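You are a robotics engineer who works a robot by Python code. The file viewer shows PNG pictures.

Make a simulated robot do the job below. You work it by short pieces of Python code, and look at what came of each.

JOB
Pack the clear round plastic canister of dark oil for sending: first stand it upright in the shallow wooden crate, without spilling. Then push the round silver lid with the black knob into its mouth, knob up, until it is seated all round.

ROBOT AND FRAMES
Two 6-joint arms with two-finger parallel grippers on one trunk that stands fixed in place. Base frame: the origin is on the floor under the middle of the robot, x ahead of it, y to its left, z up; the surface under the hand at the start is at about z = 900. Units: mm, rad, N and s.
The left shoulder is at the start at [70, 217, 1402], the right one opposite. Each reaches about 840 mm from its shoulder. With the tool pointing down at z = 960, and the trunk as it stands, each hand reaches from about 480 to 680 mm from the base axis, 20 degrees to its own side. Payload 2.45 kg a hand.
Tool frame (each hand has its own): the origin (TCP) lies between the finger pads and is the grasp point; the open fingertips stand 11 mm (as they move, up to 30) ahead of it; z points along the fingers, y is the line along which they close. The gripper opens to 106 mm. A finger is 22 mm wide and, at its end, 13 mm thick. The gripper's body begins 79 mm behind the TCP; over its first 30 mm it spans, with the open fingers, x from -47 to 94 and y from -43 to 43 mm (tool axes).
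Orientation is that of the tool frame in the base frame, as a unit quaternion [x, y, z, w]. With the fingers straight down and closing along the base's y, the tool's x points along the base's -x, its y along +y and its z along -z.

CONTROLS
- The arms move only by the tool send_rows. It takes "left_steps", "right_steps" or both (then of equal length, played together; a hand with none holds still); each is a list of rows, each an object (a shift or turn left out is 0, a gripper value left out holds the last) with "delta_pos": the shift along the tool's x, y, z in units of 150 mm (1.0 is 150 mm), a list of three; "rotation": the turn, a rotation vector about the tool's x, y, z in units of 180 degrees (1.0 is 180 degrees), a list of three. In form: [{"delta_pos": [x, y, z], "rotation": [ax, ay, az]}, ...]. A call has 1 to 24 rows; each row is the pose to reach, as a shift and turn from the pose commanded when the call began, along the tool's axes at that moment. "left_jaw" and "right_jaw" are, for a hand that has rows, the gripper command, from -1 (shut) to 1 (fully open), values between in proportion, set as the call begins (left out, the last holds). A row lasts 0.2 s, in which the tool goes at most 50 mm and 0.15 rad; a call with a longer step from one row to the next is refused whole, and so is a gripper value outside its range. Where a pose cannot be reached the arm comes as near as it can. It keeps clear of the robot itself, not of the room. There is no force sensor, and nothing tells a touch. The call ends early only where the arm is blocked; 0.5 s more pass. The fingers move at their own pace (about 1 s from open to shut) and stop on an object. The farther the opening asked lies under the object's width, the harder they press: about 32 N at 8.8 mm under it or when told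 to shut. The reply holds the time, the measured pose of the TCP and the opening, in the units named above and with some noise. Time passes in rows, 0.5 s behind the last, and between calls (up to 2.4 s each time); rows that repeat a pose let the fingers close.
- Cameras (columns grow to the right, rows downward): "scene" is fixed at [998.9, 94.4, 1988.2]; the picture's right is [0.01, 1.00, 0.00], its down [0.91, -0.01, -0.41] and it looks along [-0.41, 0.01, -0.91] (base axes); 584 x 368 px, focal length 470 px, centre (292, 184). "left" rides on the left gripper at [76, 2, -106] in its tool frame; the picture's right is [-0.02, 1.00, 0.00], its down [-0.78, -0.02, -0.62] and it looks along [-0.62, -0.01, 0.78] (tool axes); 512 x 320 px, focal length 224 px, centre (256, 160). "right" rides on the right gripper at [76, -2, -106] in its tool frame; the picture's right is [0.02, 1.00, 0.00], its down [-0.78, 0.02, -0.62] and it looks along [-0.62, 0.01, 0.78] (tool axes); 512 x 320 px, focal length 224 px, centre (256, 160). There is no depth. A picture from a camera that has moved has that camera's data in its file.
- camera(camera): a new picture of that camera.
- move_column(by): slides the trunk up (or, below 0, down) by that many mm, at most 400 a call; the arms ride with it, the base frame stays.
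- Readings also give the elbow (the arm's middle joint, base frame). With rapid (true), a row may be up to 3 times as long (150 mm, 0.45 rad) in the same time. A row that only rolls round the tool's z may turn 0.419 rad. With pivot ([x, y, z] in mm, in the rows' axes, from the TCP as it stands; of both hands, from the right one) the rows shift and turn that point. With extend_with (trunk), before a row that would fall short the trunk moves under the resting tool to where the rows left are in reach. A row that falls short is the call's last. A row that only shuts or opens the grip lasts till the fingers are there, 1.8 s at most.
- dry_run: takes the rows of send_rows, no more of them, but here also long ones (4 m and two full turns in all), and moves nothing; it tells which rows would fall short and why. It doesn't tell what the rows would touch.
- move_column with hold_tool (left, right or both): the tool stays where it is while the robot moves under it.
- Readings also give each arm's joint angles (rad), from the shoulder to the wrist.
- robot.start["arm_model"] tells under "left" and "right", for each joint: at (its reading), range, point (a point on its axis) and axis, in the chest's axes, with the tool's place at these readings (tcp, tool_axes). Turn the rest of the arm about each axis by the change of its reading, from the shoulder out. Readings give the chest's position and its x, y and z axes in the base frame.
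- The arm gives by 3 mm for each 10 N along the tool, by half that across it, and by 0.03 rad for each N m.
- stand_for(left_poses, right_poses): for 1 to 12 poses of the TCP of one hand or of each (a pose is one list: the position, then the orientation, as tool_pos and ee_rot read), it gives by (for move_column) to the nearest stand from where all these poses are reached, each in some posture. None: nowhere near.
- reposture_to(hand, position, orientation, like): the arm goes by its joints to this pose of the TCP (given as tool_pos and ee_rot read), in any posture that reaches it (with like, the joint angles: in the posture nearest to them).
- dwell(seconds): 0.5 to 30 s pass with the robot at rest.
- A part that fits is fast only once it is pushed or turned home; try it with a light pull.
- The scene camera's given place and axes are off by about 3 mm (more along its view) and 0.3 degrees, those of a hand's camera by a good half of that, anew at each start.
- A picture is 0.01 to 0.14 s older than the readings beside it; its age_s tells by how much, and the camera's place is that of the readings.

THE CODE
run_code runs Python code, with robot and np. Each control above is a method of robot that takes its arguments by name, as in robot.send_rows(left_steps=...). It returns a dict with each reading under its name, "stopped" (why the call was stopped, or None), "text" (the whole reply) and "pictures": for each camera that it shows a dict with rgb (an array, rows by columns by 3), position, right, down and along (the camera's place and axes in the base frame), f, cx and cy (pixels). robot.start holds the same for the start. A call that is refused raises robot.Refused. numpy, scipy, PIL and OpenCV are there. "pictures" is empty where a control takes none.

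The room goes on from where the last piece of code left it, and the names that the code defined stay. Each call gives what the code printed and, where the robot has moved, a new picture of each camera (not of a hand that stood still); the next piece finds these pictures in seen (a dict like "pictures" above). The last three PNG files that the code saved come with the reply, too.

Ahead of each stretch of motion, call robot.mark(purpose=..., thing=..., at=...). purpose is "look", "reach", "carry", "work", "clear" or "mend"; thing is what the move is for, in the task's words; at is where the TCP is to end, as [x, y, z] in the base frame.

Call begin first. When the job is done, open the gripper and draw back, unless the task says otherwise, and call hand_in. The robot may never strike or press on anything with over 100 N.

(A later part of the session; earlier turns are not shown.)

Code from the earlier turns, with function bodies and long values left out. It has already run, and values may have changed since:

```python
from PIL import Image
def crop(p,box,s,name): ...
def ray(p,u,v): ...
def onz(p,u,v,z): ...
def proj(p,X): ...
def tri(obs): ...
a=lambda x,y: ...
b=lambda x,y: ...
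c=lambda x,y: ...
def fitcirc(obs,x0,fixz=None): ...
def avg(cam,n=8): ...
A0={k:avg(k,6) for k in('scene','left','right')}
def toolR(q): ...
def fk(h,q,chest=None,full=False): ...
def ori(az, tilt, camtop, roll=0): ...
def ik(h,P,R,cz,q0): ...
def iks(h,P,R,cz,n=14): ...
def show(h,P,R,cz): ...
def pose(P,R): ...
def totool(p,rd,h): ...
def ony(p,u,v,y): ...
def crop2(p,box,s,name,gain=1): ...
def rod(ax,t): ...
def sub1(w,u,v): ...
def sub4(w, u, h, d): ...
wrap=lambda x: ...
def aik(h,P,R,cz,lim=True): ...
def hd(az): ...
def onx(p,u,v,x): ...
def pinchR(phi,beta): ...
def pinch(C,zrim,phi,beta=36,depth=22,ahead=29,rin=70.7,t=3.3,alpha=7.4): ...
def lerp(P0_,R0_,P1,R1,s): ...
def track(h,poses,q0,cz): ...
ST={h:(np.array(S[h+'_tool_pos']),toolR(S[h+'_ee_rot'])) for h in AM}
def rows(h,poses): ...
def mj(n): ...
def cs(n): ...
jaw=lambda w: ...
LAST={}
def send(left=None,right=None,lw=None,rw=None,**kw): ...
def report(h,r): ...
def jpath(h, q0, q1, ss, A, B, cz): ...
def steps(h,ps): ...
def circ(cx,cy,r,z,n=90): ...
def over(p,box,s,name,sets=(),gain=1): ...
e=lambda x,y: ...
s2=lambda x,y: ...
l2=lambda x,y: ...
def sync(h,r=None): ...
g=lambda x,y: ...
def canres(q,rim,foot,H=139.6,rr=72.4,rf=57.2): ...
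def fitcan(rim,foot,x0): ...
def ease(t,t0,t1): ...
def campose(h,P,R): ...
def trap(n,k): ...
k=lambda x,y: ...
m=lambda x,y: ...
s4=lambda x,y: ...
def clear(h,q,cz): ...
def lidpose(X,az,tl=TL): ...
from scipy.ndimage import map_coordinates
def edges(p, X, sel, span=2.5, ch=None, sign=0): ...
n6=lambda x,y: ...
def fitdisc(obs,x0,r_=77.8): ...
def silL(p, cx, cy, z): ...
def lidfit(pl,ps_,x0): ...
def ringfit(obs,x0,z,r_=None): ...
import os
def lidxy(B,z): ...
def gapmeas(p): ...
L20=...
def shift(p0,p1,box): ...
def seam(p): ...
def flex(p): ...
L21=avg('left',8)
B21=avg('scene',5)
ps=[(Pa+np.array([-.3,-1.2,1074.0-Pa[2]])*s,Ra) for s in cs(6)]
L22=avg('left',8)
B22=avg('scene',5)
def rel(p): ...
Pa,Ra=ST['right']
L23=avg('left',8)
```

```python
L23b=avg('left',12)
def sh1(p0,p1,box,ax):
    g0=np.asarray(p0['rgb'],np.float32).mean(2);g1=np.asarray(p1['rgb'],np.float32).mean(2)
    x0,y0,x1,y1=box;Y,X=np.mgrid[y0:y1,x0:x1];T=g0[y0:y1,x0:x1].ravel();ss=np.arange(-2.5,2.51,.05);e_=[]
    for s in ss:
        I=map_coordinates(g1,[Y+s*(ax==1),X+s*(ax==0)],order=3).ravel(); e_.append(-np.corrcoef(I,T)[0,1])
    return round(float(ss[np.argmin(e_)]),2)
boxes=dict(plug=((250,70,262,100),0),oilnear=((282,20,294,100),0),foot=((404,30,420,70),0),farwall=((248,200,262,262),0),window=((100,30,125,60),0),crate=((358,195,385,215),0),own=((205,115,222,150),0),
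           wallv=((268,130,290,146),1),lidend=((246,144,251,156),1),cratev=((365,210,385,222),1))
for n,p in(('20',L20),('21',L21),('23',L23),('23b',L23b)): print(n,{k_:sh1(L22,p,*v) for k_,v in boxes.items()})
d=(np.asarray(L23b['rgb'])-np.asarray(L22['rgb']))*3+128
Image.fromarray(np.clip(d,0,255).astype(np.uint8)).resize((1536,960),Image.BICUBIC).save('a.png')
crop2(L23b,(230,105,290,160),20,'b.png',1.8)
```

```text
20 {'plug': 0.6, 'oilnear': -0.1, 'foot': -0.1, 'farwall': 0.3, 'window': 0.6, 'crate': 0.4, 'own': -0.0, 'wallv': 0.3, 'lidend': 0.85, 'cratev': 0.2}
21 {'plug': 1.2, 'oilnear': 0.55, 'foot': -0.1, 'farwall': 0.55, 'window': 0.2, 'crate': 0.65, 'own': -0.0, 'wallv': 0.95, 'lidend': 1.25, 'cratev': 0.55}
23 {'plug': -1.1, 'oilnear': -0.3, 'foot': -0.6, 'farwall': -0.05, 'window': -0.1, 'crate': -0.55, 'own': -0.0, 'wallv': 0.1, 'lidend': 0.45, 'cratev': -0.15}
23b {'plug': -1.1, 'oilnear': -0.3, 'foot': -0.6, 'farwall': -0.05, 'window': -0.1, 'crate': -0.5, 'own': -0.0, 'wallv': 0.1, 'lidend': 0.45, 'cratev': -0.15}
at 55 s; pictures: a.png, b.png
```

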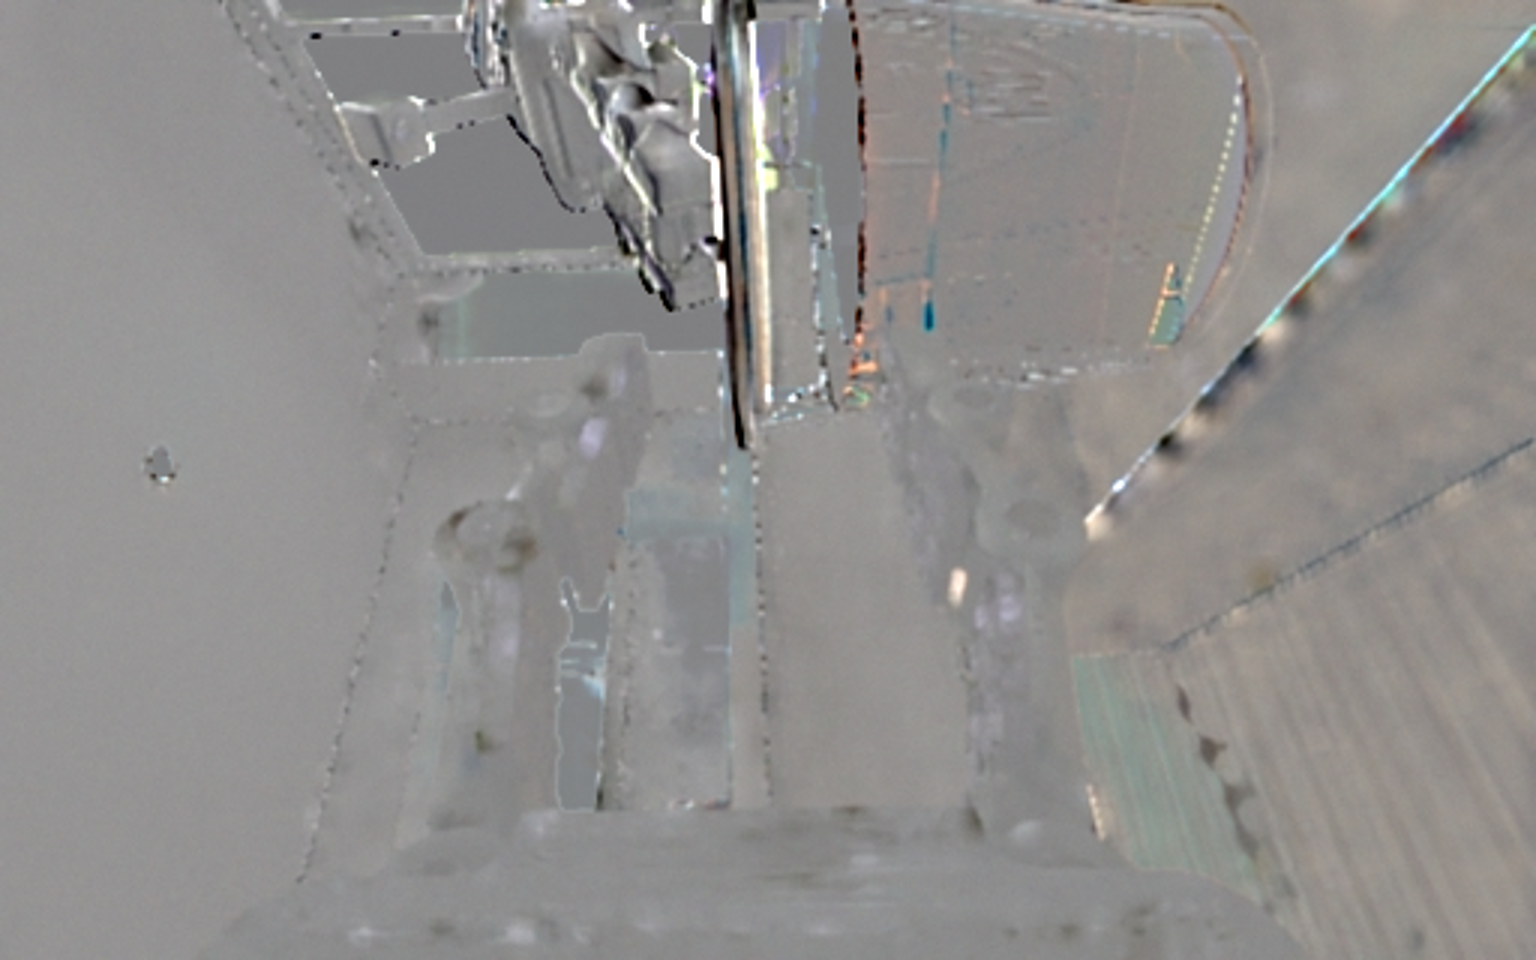

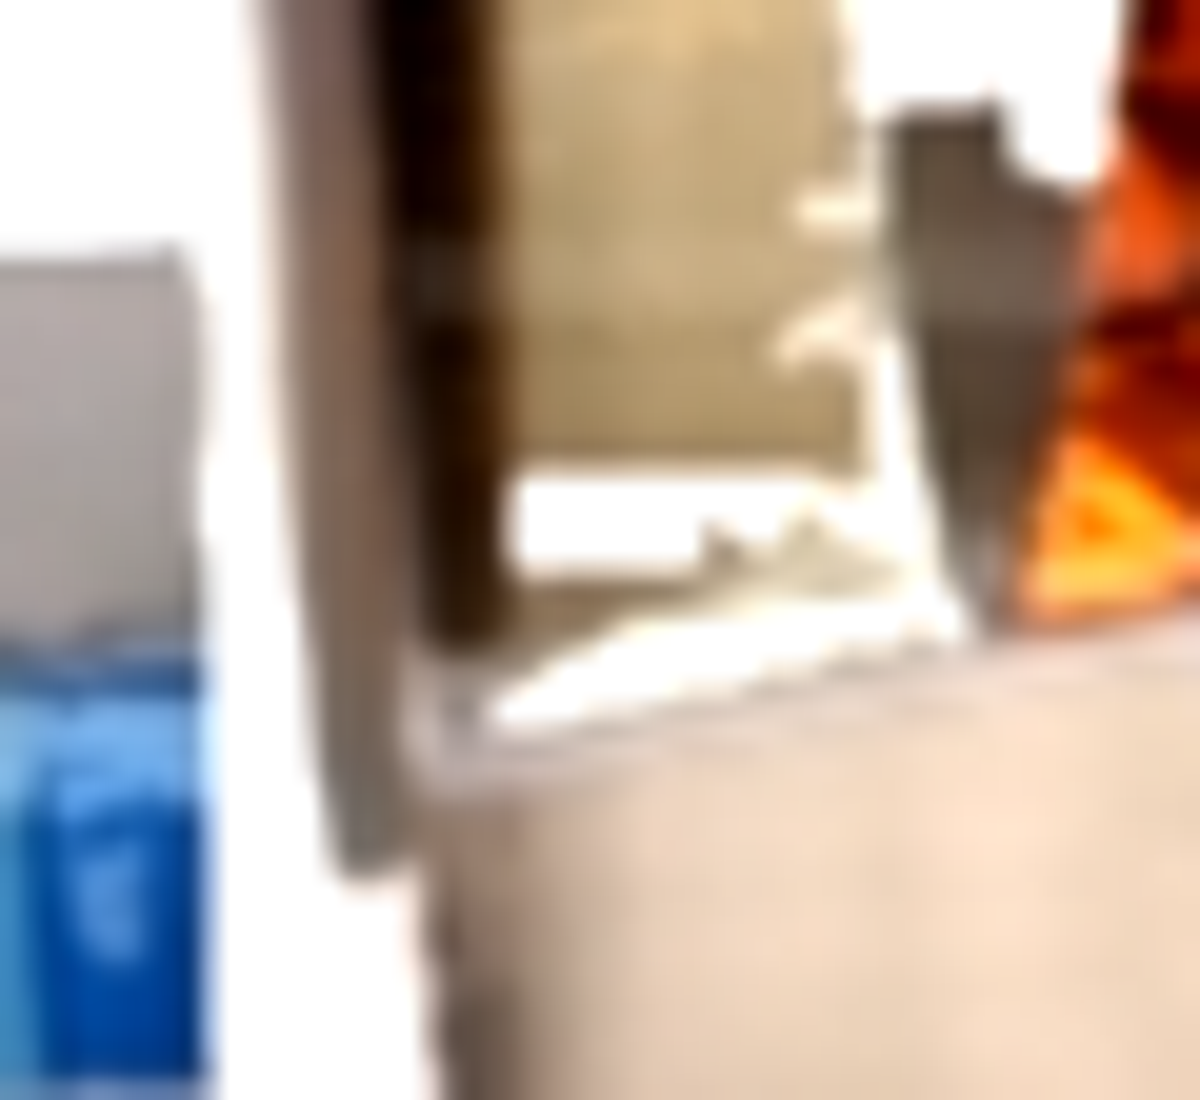

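```python
Pa,Ra=ST['right']
robot.mark(purpose='mend',thing='silver lid with the black knob',at=[604,172,1084])
ps=[(Pa+np.array([.3,0,1083.5-Pa[2]])*s,Ra) for s in cs(5)]
r=send(right=ps)
L24=avg('left',10);B24=avg('scene',6)
print({k_:sh1(L23b,L24,*v) for k_,v in boxes.items()},lidxy(B24,1060.5))
def strip(p,name,box=(225,0,270,155),s=10,gain=1.8):
    crop2(p,box,s,'t.png',gain); return Image.open('t.png').rotate(-90,expand=True)
ims=[strip(p,'') for p in(L24,L20,L21)]; os.remove('t.png')
im=Image.new('RGB',(ims[0].width,ims[0].height*3))
for i,x in enumerate(ims): im.paste(x,(0,i*x.height))
im.save('a.png')
crop2(L24,(230,105,290,160),20,'b.png',1.8)
```

```text
right at [ 602.9  171.3 1084.1] err [-2.4 -0.8  0.6] rot err(base,deg) [-0.18 -0.06  0.02] w 24.9 q [1.141, -0.347, 0.0, 0.737, 1.033, -1.63, 1.894]
t 55.9 stopped None chest [4.6, 3.8, 1181.9]
{'plug': -0.7, 'oilnear': -0.25, 'foot': -0.15, 'farwall': -0.05, 'window': -0.55, 'crate': -0.3, 'own': -0.0, 'wallv': -0.0, 'lidend': -0.0, 'cratev': -0.0} (array([602.41, 182.51,  77.75]), np.float64(0.37), 86)
at 56 s; pictures: scene, right, a.png, b.png
```

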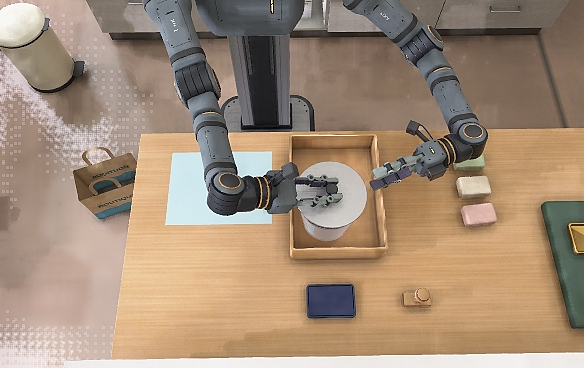

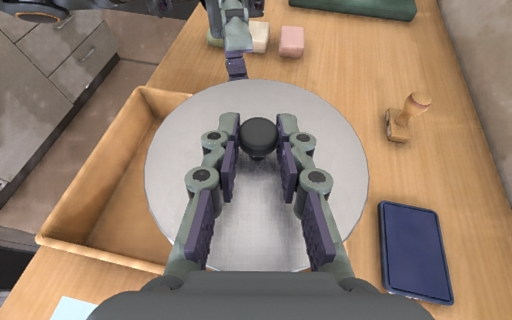

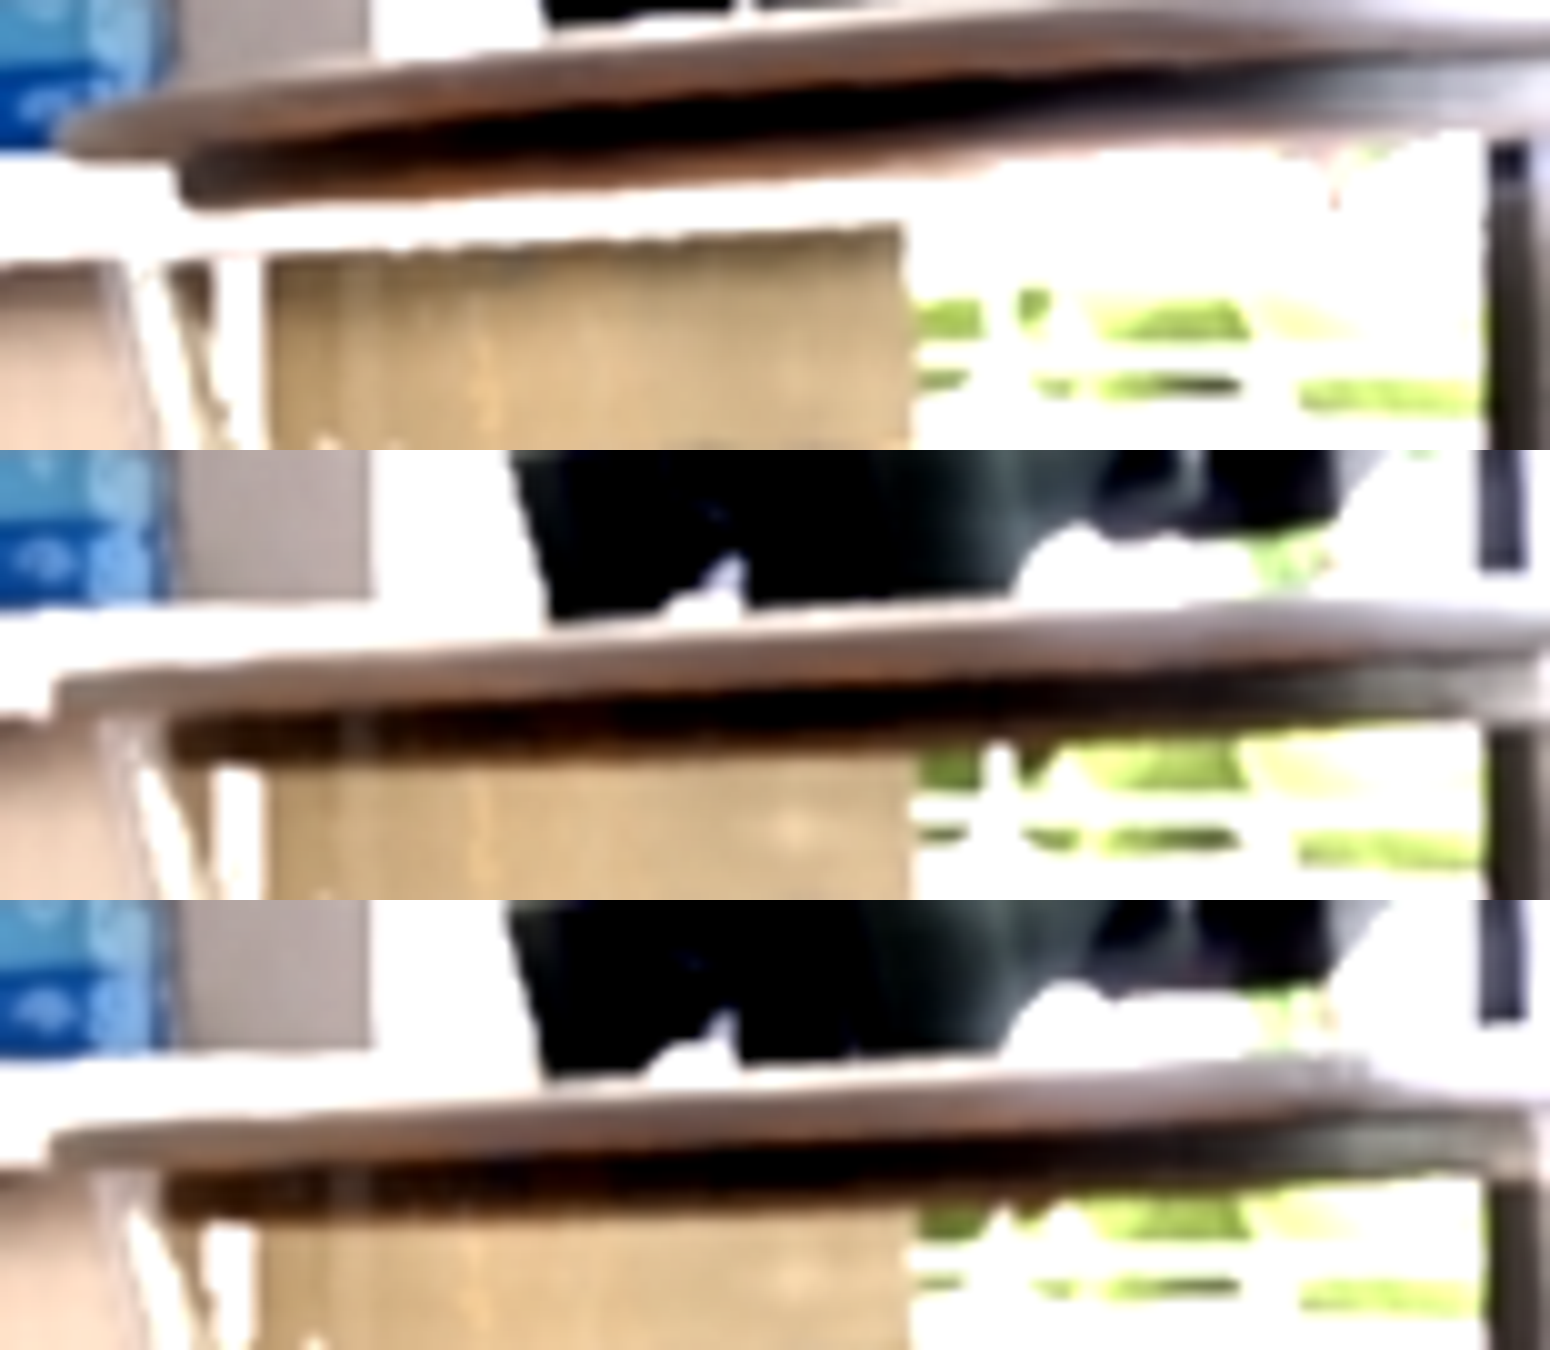

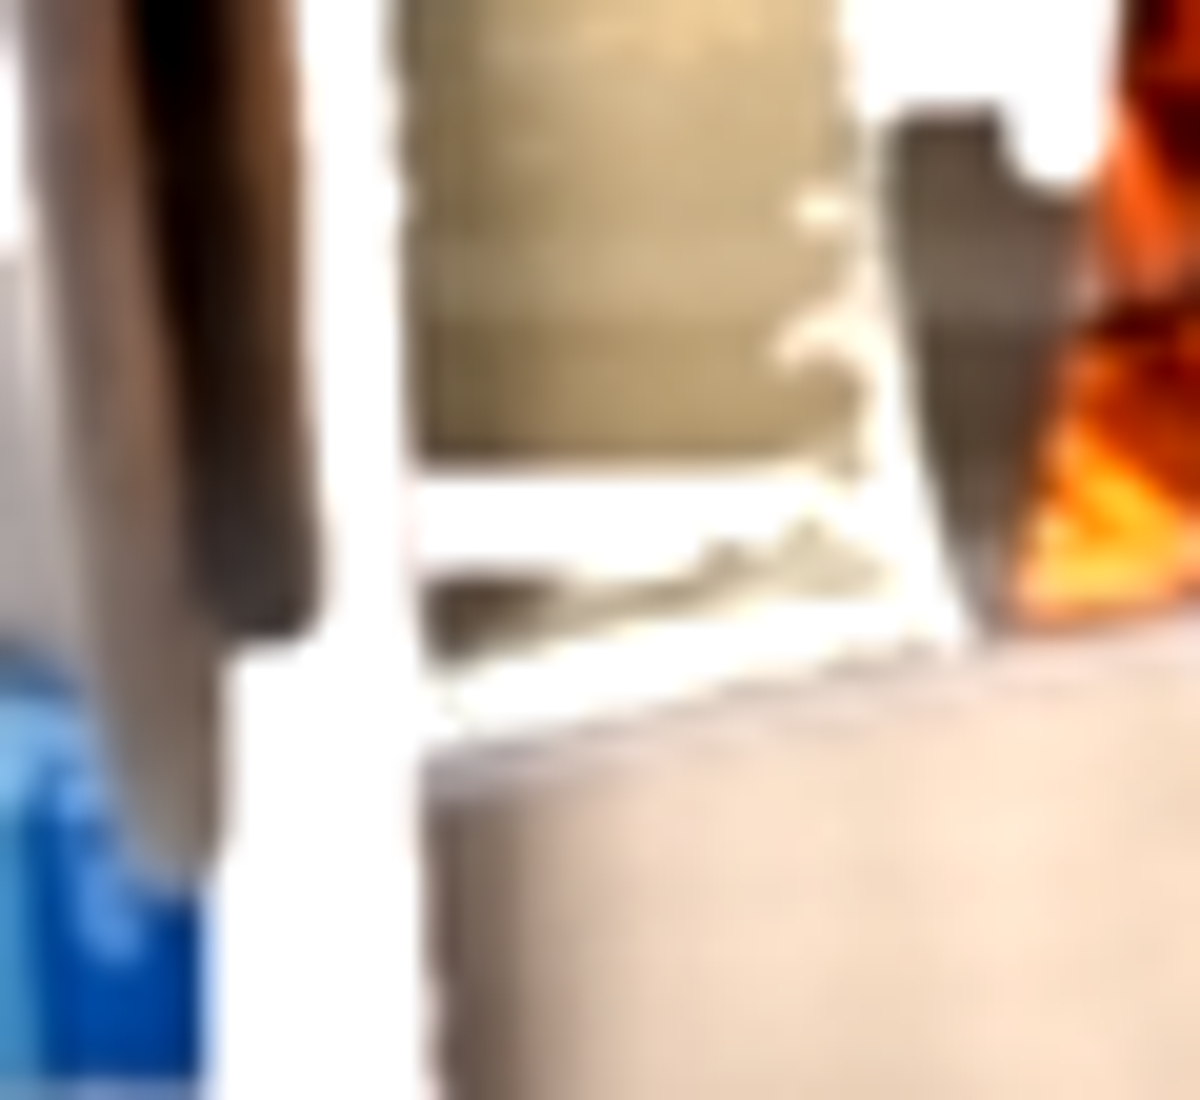

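```python
Pa,Ra=ST['right']
robot.mark(purpose='work',thing='silver lid with the black knob',at=[604,172,1074])
ps=[(Pa+np.array([.2,0,1072.0-Pa[2]])*s,Ra) for s in cs(6)]
r=send(right=ps)
L25=avg('left',8);B25=avg('scene',6)
print(seam(L25),{k_:sh1(L22,L25,*v) for k_,v in boxes.items()},lidxy(B25,1050.5))
```

```text
right at [ 603.9  170.2 1074.8] err [-1.6 -1.9  2.8] rot err(base,deg) [ 0.06 -0.06 -0.09] w 24.9 q [1.133, -0.344, 0.0, 0.719, 1.033, -1.62, 1.869]
t 57.3 stopped None chest [4.6, 3.7, 1182.0]
[254.92, 244.13] {'plug': -0.15, 'oilnear': -0.55, 'foot': -0.75, 'farwall': -0.1, 'window': -0.0, 'crate': -0.4, 'own': -0.0, 'wallv': 0.1, 'lidend': 0.4, 'cratev': -0.15} (array([603.73, 182.27,  77.73]), np.float64(0.35), 84)
at 57 s; pictures: scene, right
```

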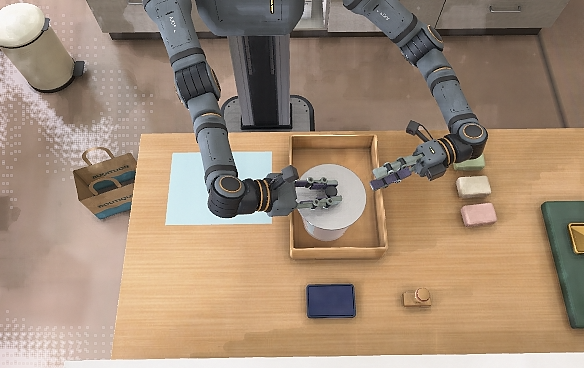

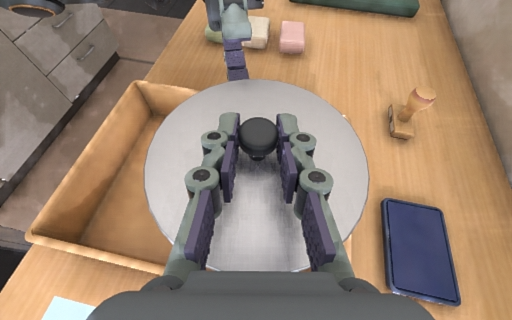

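```python
Pa,Ra=ST['right']
robot.mark(purpose='work',thing='silver lid with the black knob',at=[604,171,1070])
ps=[(Pa,Ra)]*2+[(Pa+np.array([0,1.5,1061.5-Pa[2]])*s,Ra) for s in cs(6)]
r=send(right=ps,rw=40)
L26=avg('left',8);B26=avg('scene',6)
print(seam(L26),{k_:sh1(L22,L26,*v) for k_,v in boxes.items()},lidxy(B26,1050.5))
crop2(L26,(200,0,320,170),7,'b.png',1.4)
```

```text
right at [ 603.3  171.4 1073.4] err [-2.2 -2.2 11.9] rot err(base,deg) [ 0.99 -0.08 -0.07] w 40.2 q [1.136, -0.342, 0.0, 0.693, 1.052, -1.604, 1.848]
t 59.5 stopped None chest [1.7, 0.6, 1183.1]
[256.54, 245.9] {'plug': 1.5, 'oilnear': 0.75, 'foot': -0.2, 'farwall': 0.65, 'window': -0.1, 'crate': 2.5, 'own': -0.0, 'wallv': 1.85, 'lidend': -0.1, 'cratev': 1.05} (array([600.38, 182.65,  77.39]), np.float64(0.34), 86)
at 60 s; pictures: scene, right, b.png
```

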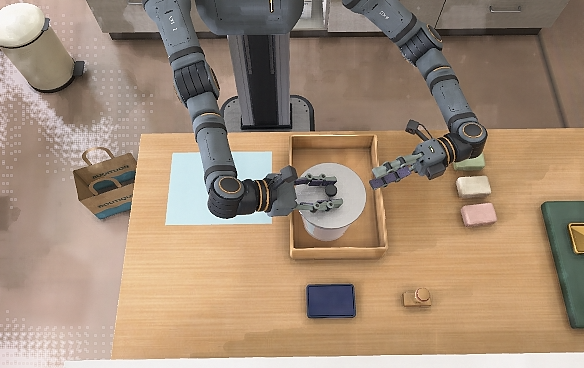

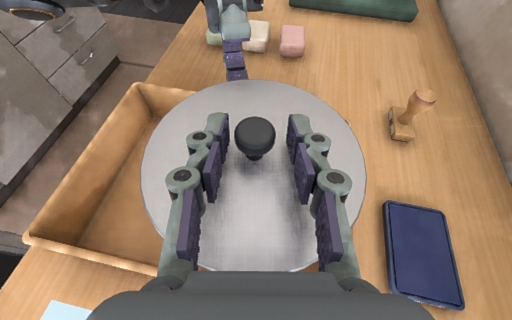

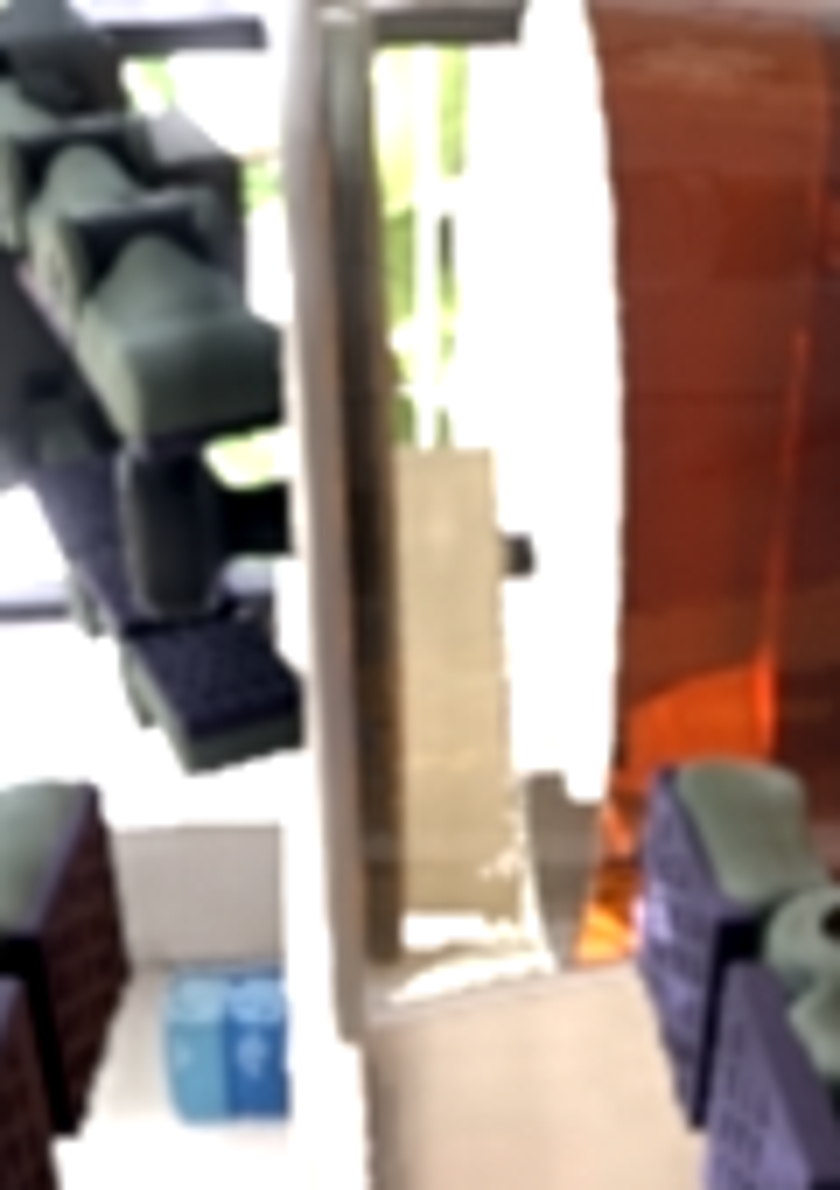

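```python
Pa,Ra=ST['right']
robot.mark(purpose='mend',thing='silver lid with the black knob',at=[604,172,1077])
ps=[(Pa+np.array([0,-1.5,1076.8-Pa[2]])*s,Ra) for s in cs(6)]
r=send(right=ps)
L27=avg('left',8);B27=avg('scene',6);R27=avg('right',4)
print(seam(L27),{k_:sh1(L22,L27,*v) for k_,v in boxes.items()},lidxy(B27,1050.5))
o=edges(B27,circ(603,182,57,907,180),lambda u,v:v>232,2.2,[-1,0,1],-1); print('foot',ringfit(o,[603,182],907,57))
crop2(R27,(190,90,330,190),9,'a.png',1.3)
```

```text
right at [ 603.9  171.3 1077.5] err [-1.6 -0.8  0.7] rot err(base,deg) [ 0.04 -0.04  0.03] w 40.2 q [1.138, -0.344, 0.0, 0.719, 1.035, -1.621, 1.874]
t 61.1 stopped None chest [4.5, 2.2, 1182.5]
[255.53, 244.65] {'plug': 0.5, 'oilnear': -0.0, 'foot': -0.3, 'farwall': 0.2, 'window': -0.2, 'crate': 0.3, 'own': -0.0, 'wallv': 0.35, 'lidend': -0.8, 'cratev': 0.1} (array([600.63, 182.76,  77.35]), np.float64(0.37), 85)
foot (array([602.84, 183.04]), np.float64(0.39), 53)
at 61 s; pictures: scene, right, a.png
```

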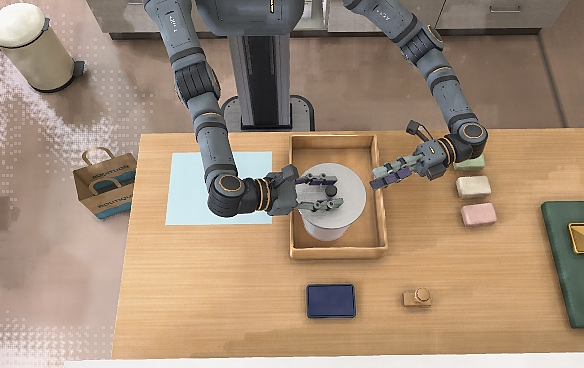

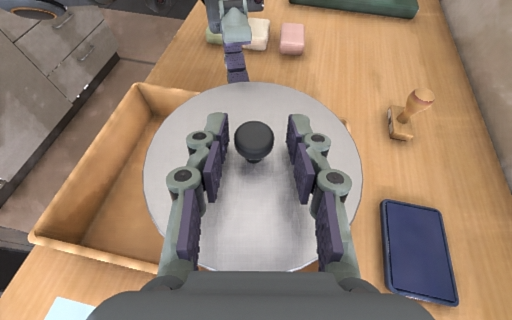

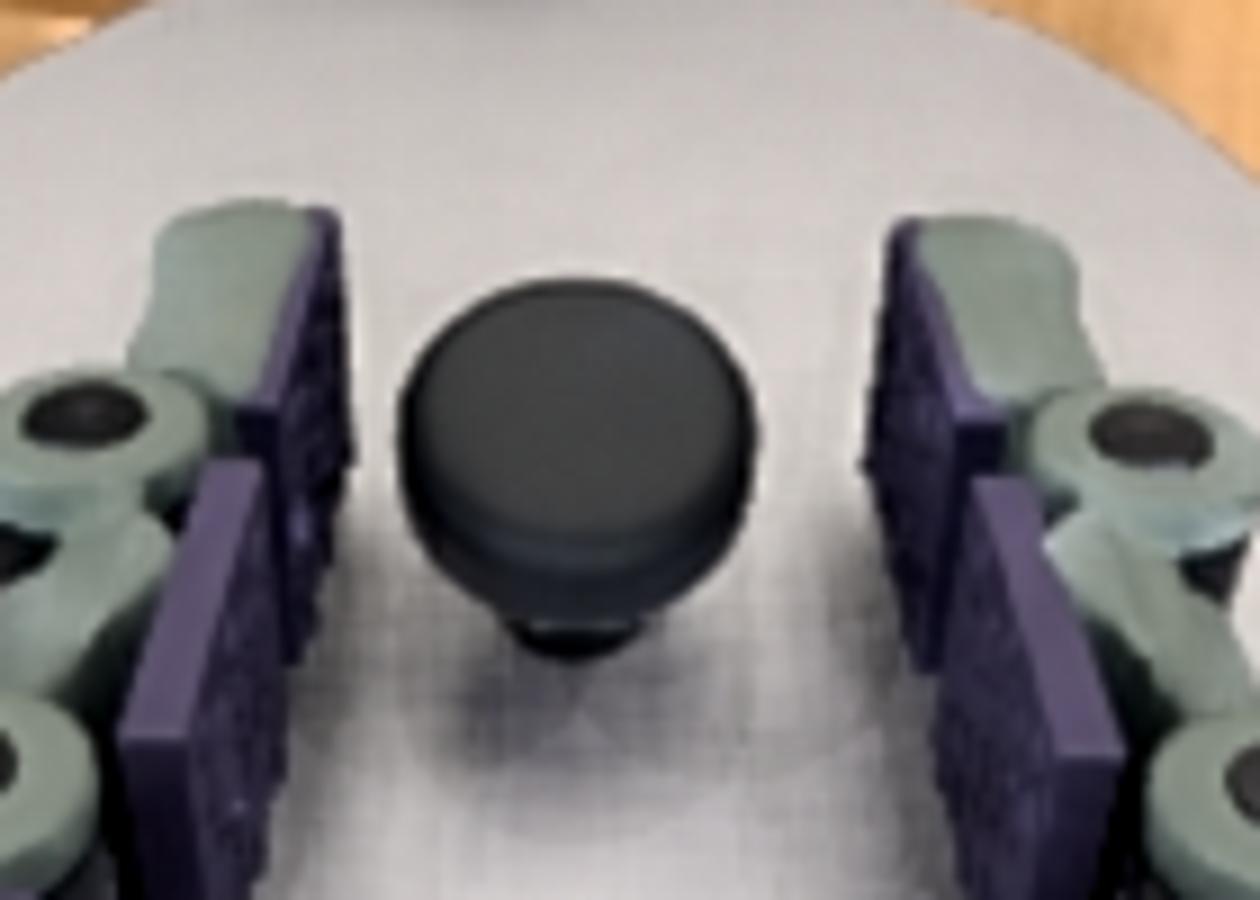

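```python
Pa,Ra=ST['right']
r=send(right=[(Pa+[.3,-.4,0],Ra)]*2,rw=12)
L28=avg('left',8);B28=avg('scene',6)
print(seam(L28),{k_:sh1(L22,L28,*v) for k_,v in boxes.items()},lidxy(B28,1050.5))
o=edges(B28,circ(603,182,57,907,180),lambda u,v:v>232,2.2,[-1,0,1],-1); print('foot',ringfit(o,[603,182],907,57))
```

```text
right at [ 603.8  171.1 1077.4] err [-2.  -0.6  0.6] rot err(base,deg) [-0.08  0.06  0.  ] w 25.2 q [1.136, -0.344, 0.0, 0.721, 1.035, -1.623, 1.876]
t 62.0 stopped None chest [4.7, 2.4, 1182.6]
[255.18, 244.09] {'plug': 0.1, 'oilnear': -0.35, 'foot': -0.6, 'farwall': -0.0, 'window': -0.1, 'crate': -0.8, 'own': -0.0, 'wallv': 0.1, 'lidend': 0.6, 'cratev': -0.15} (array([602.94, 183.4 ,  77.15]), np.float64(0.38), 84)
foot (array([602.82, 183.03]), np.float64(0.38), 53)
at 62 s; pictures: scene, right
```

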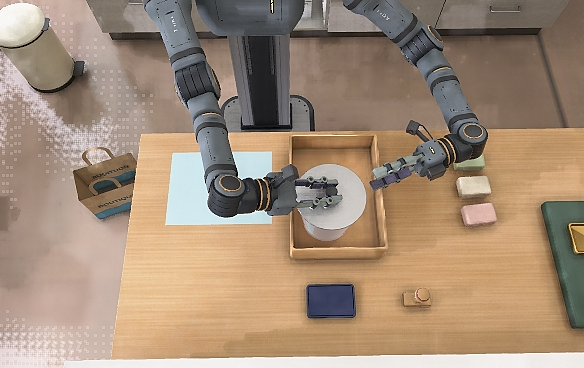

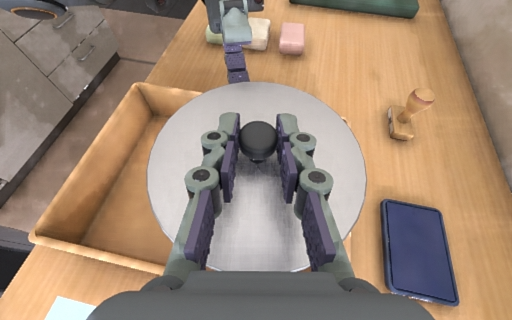

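```python
Pa,Ra=ST['right']
robot.mark(purpose='work',thing='silver lid with the black knob',at=[604,171,1073])
Pd=Pa+np.array([0,1.0,1064.5-Pa[2]])
ps=[(Pa,Ra)]*2+[(Pa+(Pd-Pa)*s,Ra) for s in cs(6)]
r=send(right=ps,rw=44)
L29=avg('left',4);B29=avg('scene',5)
print(seam(L29),{k_:sh1(L22,L29,*v) for k_,v in boxes.items()},lidxy(B29,1050.5))
```

```text
right at [ 604.8  171.2 1072.7] err [-1.  -1.5  8.2] rot err(base,deg) [0.62 0.02 0.03] w 44.1 q [1.133, -0.342, 0.0, 0.703, 1.044, -1.609, 1.857]
t 64.3 stopped None chest [3.7, 1.2, 1182.7]
[255.9, 245.62] {'plug': 0.85, 'oilnear': 0.2, 'foot': -0.3, 'farwall': 0.35, 'window': 0.05, 'crate': 0.6, 'own': -0.0, 'wallv': 1.2, 'lidend': 1.45, 'cratev': 0.75} (array([602.92, 183.17,  77.33]), np.float64(0.35), 84)
at 64 s; pictures: scene, right
```

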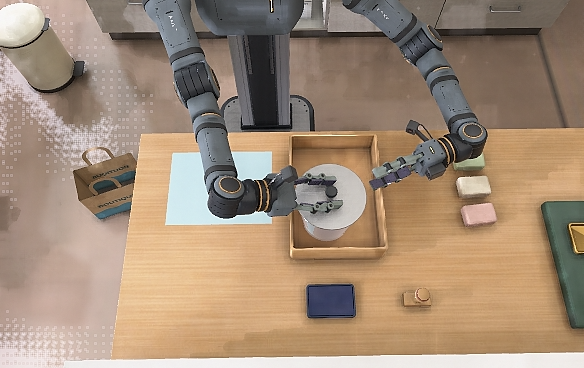

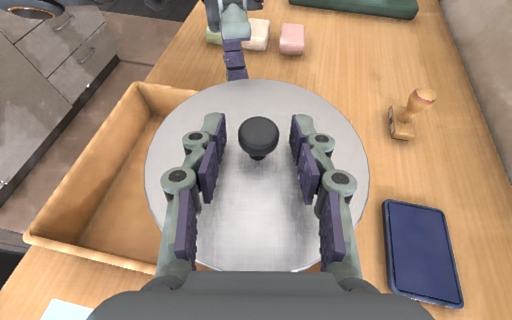

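```python
Pa,Ra=ST['right']
ps=[]
for i in range(1,13):
    t=i*.2
    ps.append((Pa+np.array([0,-1.0,0])*ease(t,0,.6)+np.array([0,0,75.])*ease(t,0,2.2)+np.array([10,-120,0.])*ease(t,.9,2.4),Ra))
print([(p[0]-Pa).round().tolist() for p in ps])
d=robot.dry_run(right_steps=rows('right',ps)); print(d['text'])
if d['text'].startswith('every'):
    robot.mark(purpose='clear',thing='silver lid with the black knob',at=ps[-1][0].round().tolist())
    r=send(right=ps)
    L30=avg('left',8);B30=avg('scene',6);R30=avg('right',5)
    print(seam(L30),{k_:sh1(L22,L30,*v) for k_,v in boxes.items()},lidxy(B30,1050.5))
    o=edges(B30,circ(603,182.7,77.4,1050.5,180),lambda u,v:v<212,2.2,[0,0,1],-1);print(ringfit(o,[603,182],1050.5))
    crop2(L30,(205,0,300,160),9,'a.png',1.4); Image.open('a.png').rotate(-90,expand=True).save('a.png')
    crop2(B30,(270,120,410,270),7,'b.png',1.2)
```

```text
[[0.0, -0.0, 2.0], [0.0, -1.0, 6.0], [0.0, -1.0, 13.0], [0.0, -1.0, 22.0], [0.0, -2.0, 32.0], [1.0, -12.0, 43.0], [2.0, -31.0, 53.0], [4.0, -55.0, 62.0], [7.0, -80.0, 69.0], [8.0, -101.0, 73.0], [10.0, -116.0, 75.0], [10.0, -121.0, 75.0]]
every row is in reach
right at [ 614.8   52.3 1140.7] err [-1.   0.6  1.2] rot err(base,deg) [-0.26  0.    0.07] w 44.1 q [1.18, -0.133, 0.0, 0.883, 1.213, -1.838, 2.0]
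t 67.2 stopped None chest [4.1, 1.8, 1182.5]
[255.19, 243.44] {'plug': 0.1, 'oilnear': -0.55, 'foot': -0.65, 'farwall': -0.0, 'window': -0.55, 'crate': -0.75, 'own': 0.05, 'wallv': 0.1, 'lidend': 0.55, 'cratev': -0.1} (array([602.93, 183.22,  77.32]), np.float64(0.37), 84)
(array([603.15, 183.04,  77.49]), np.float64(0.37), 119)
at 67 s; pictures: scene, right, a.png, b.png
```

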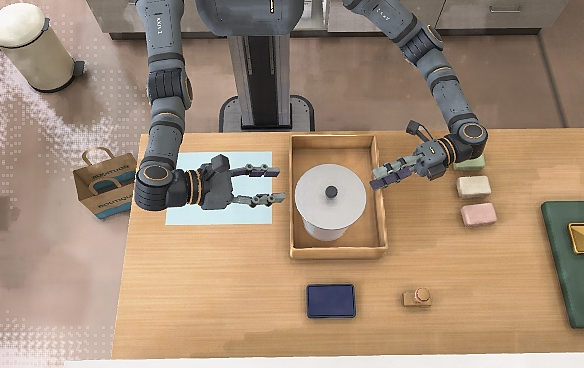

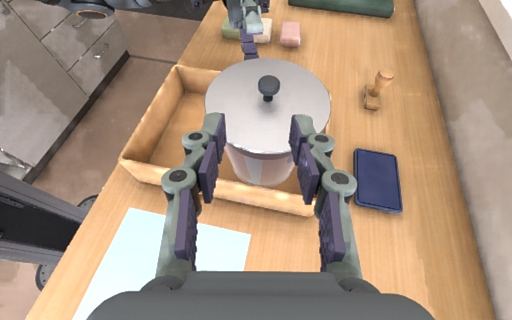

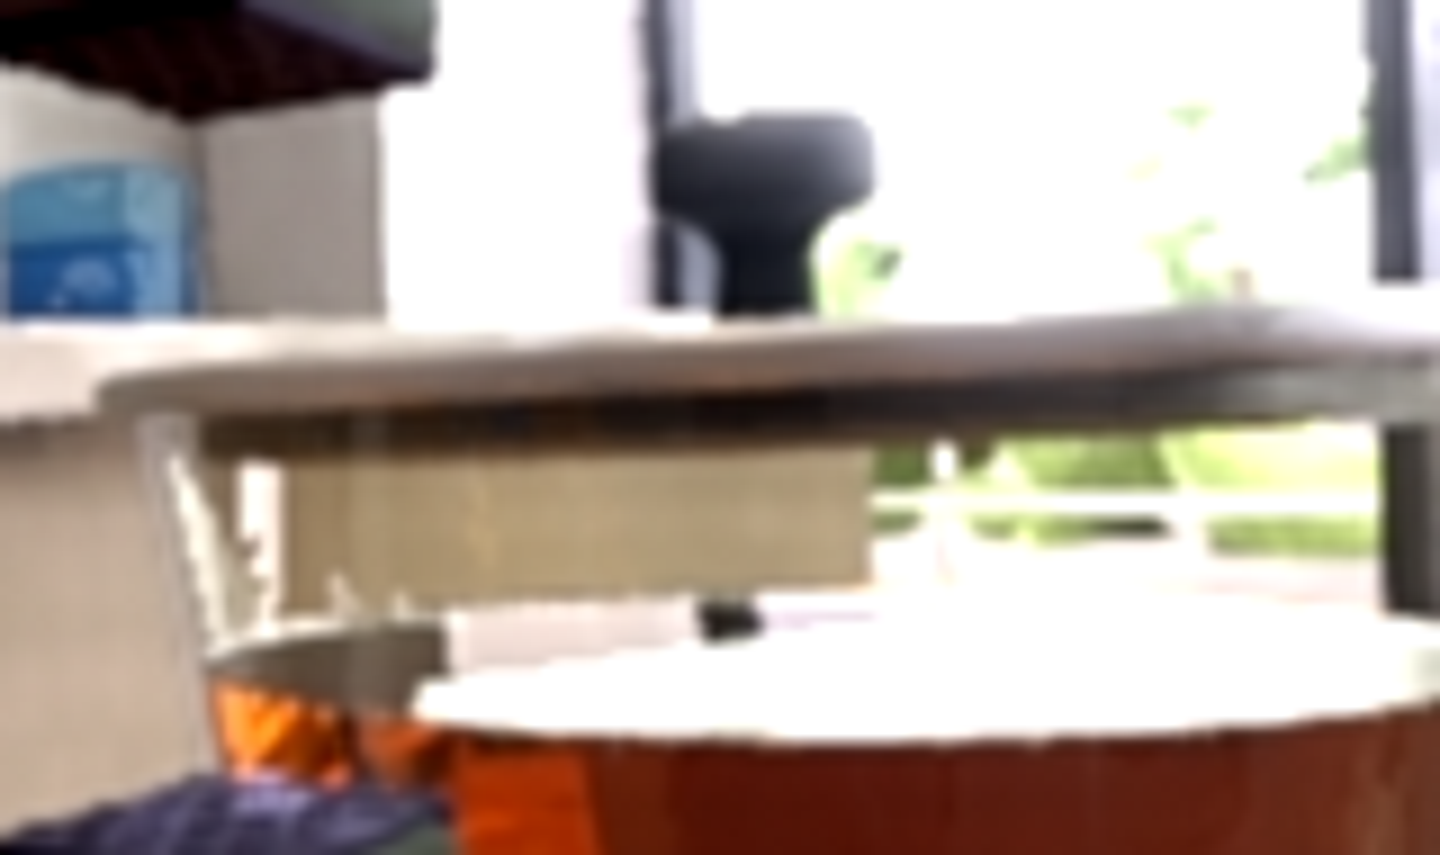

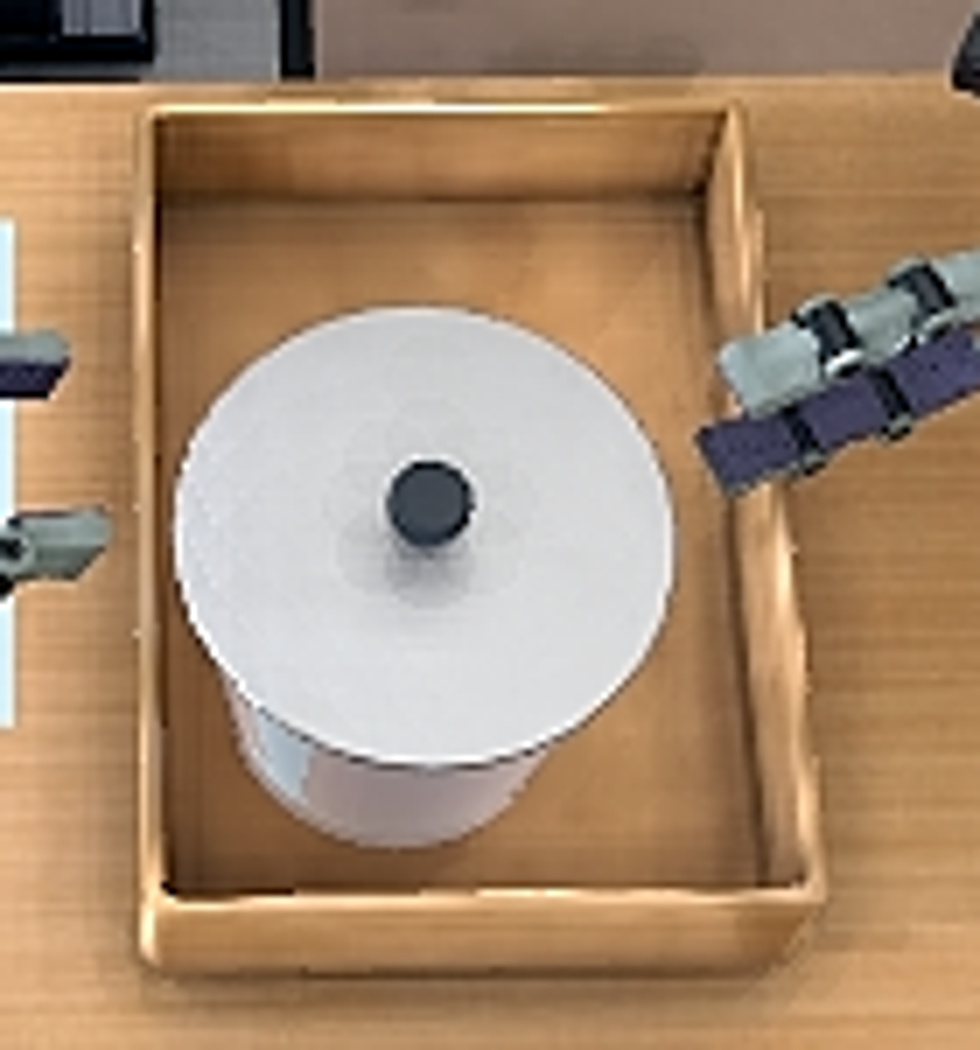

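```python
sync('left');Pa,Ra=ST['left']
Rb=pinchR(110,70);Pb=Pa+55*hd(112)+[0,0,80]
ps=[lerp(Pa,Ra,Pb,Rb,s) for s in cs(9)]
tr=track('left',ps,LAST['left_joint angles'],1182.5); print([None if x is None else round(x[1],2) for x in tr])
d=robot.dry_run(left_steps=rows('left',ps)); print(d['text'])
if d['text'].startswith('every'):
    robot.mark(purpose='clear',thing='canister of dark oil',at=Pb.round().tolist())
    r=send(left=ps,lw=80)
    B31=avg('scene',6);L31=avg('left',4)
    o=edges(B31,circ(603,182.7,77.4,1050.5,180),lambda u,v:v<212,2.2,[0,0,1],-1);print(ringfit(o,[603,182],1050.5))
    crop2(B31,(100,110,584,368),3,'a.png',1.0); crop2(L31,(160,0,400,180),5,'b.png',1.1)
    for n,bx in dict(crate=(286,240,392,264),pad=(302,280,360,322),stamp=(398,284,436,312),pink=(458,200,500,230),cream=(470,172,496,200)).items(): print(n,shift(A0['scene'],B31,bx))
```

```text
[np.float64(0.55), np.float64(0.56), np.float64(0.57), np.float64(0.59), np.float64(0.57), np.float64(0.52), np.float64(0.47), np.float64(0.44), np.float64(0.43)]
every row is in reach
left at [ 532.4  356.7 1125.2] err [-1.9  0.6 -0.1] rot err(base,deg) [ 0.3  -0.19  0.13] w 80.2 q [0.538, 1.068, 0.0, 1.419, 2.161, -1.552, 0.492]
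t 70.0 stopped None chest [4.1, 2.0, 1182.5]
(array([603.14, 183.03,  77.49]), np.float64(0.37), 119)
crate [0.07 0.05]
pad [ 0.01 -0.01]
stamp [-0.02 -0.01]
pink [-0.05  0.03]
cream [0.03 0.04]
at 70 s; pictures: scene, left, a.png, b.png
```

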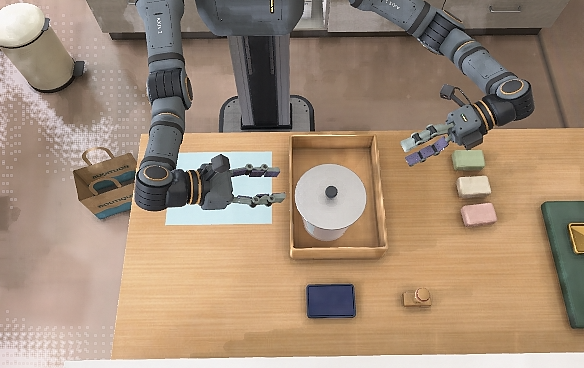

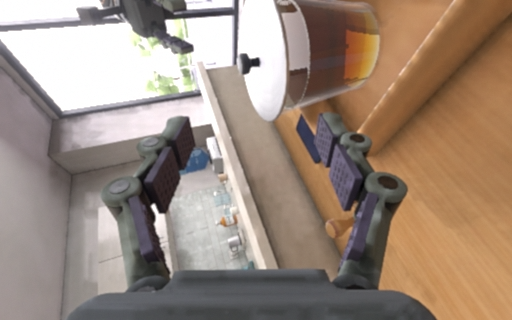

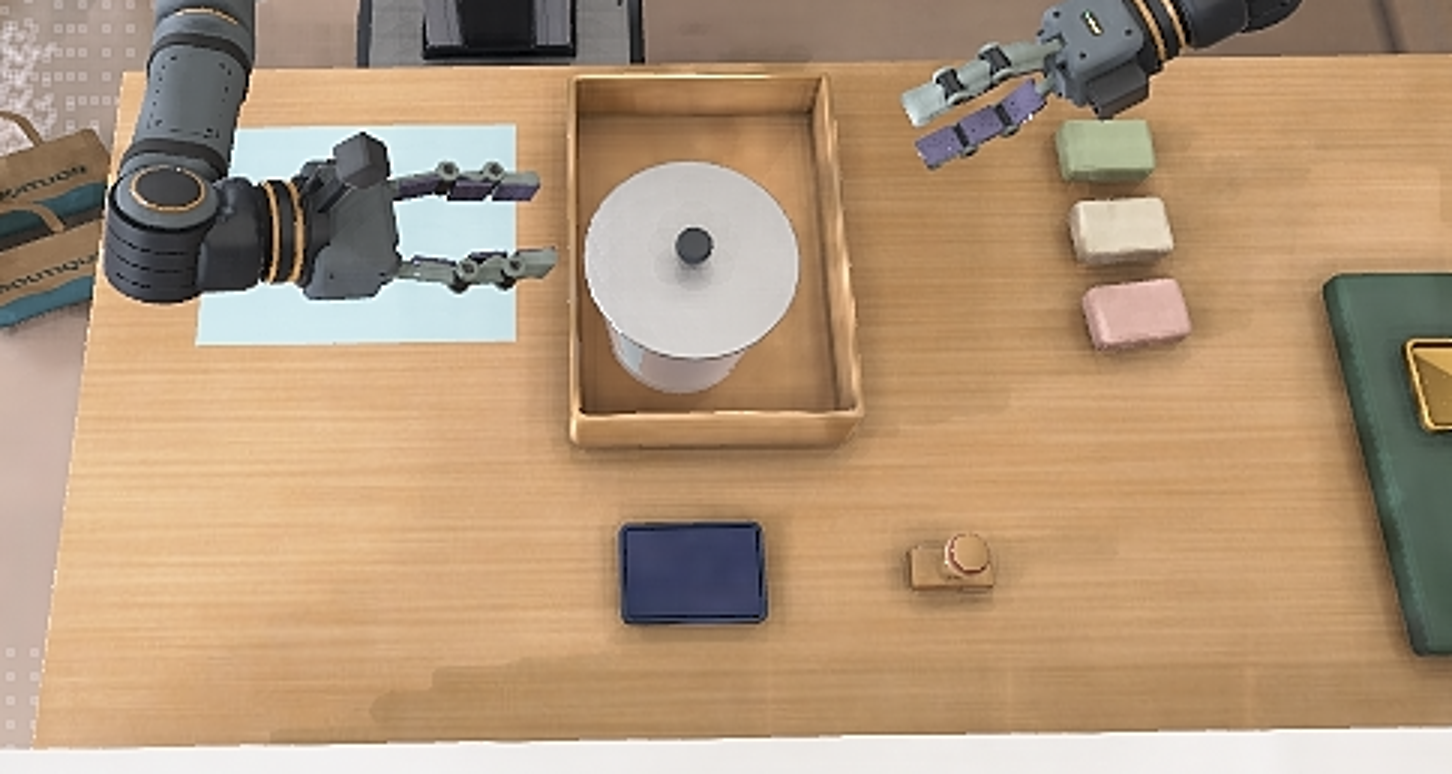

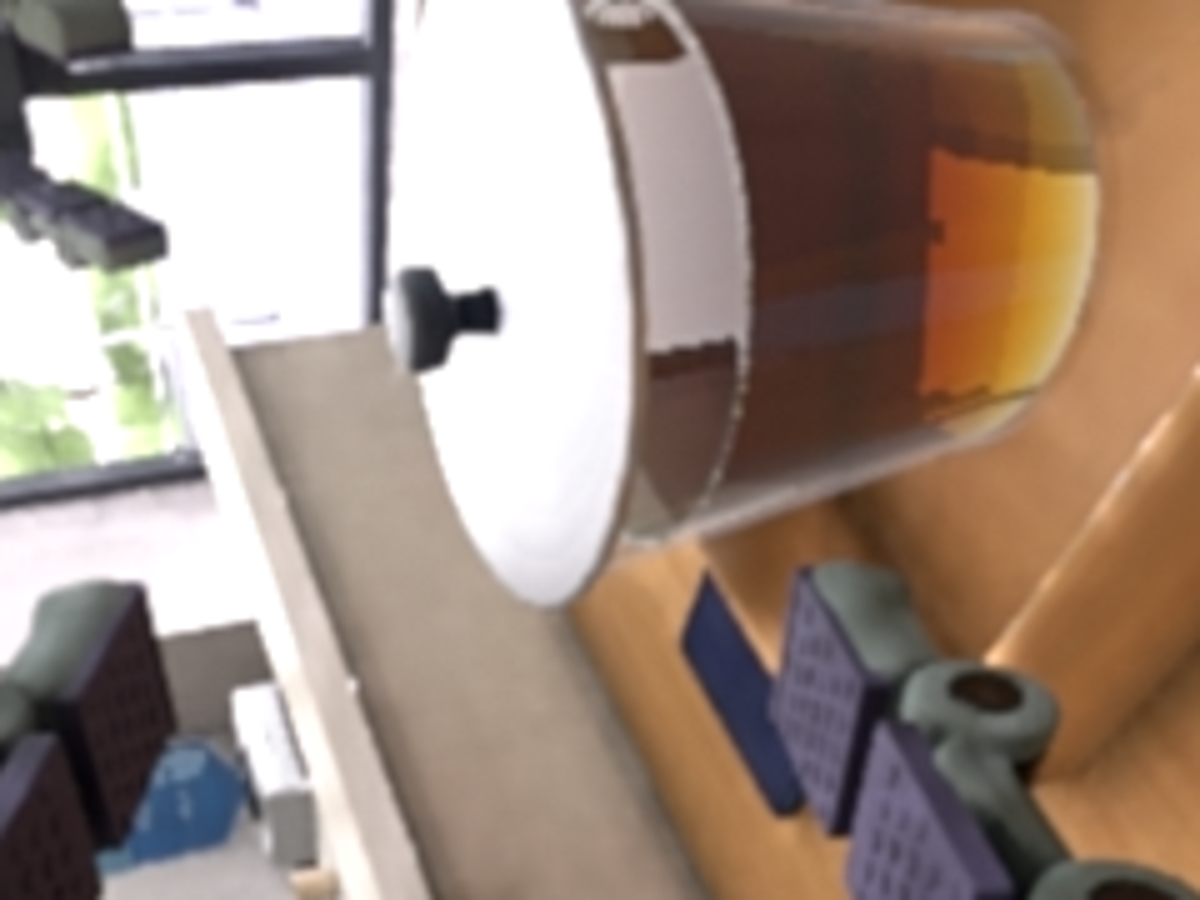

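Request:
hand_in()

```text
Handed in.
```

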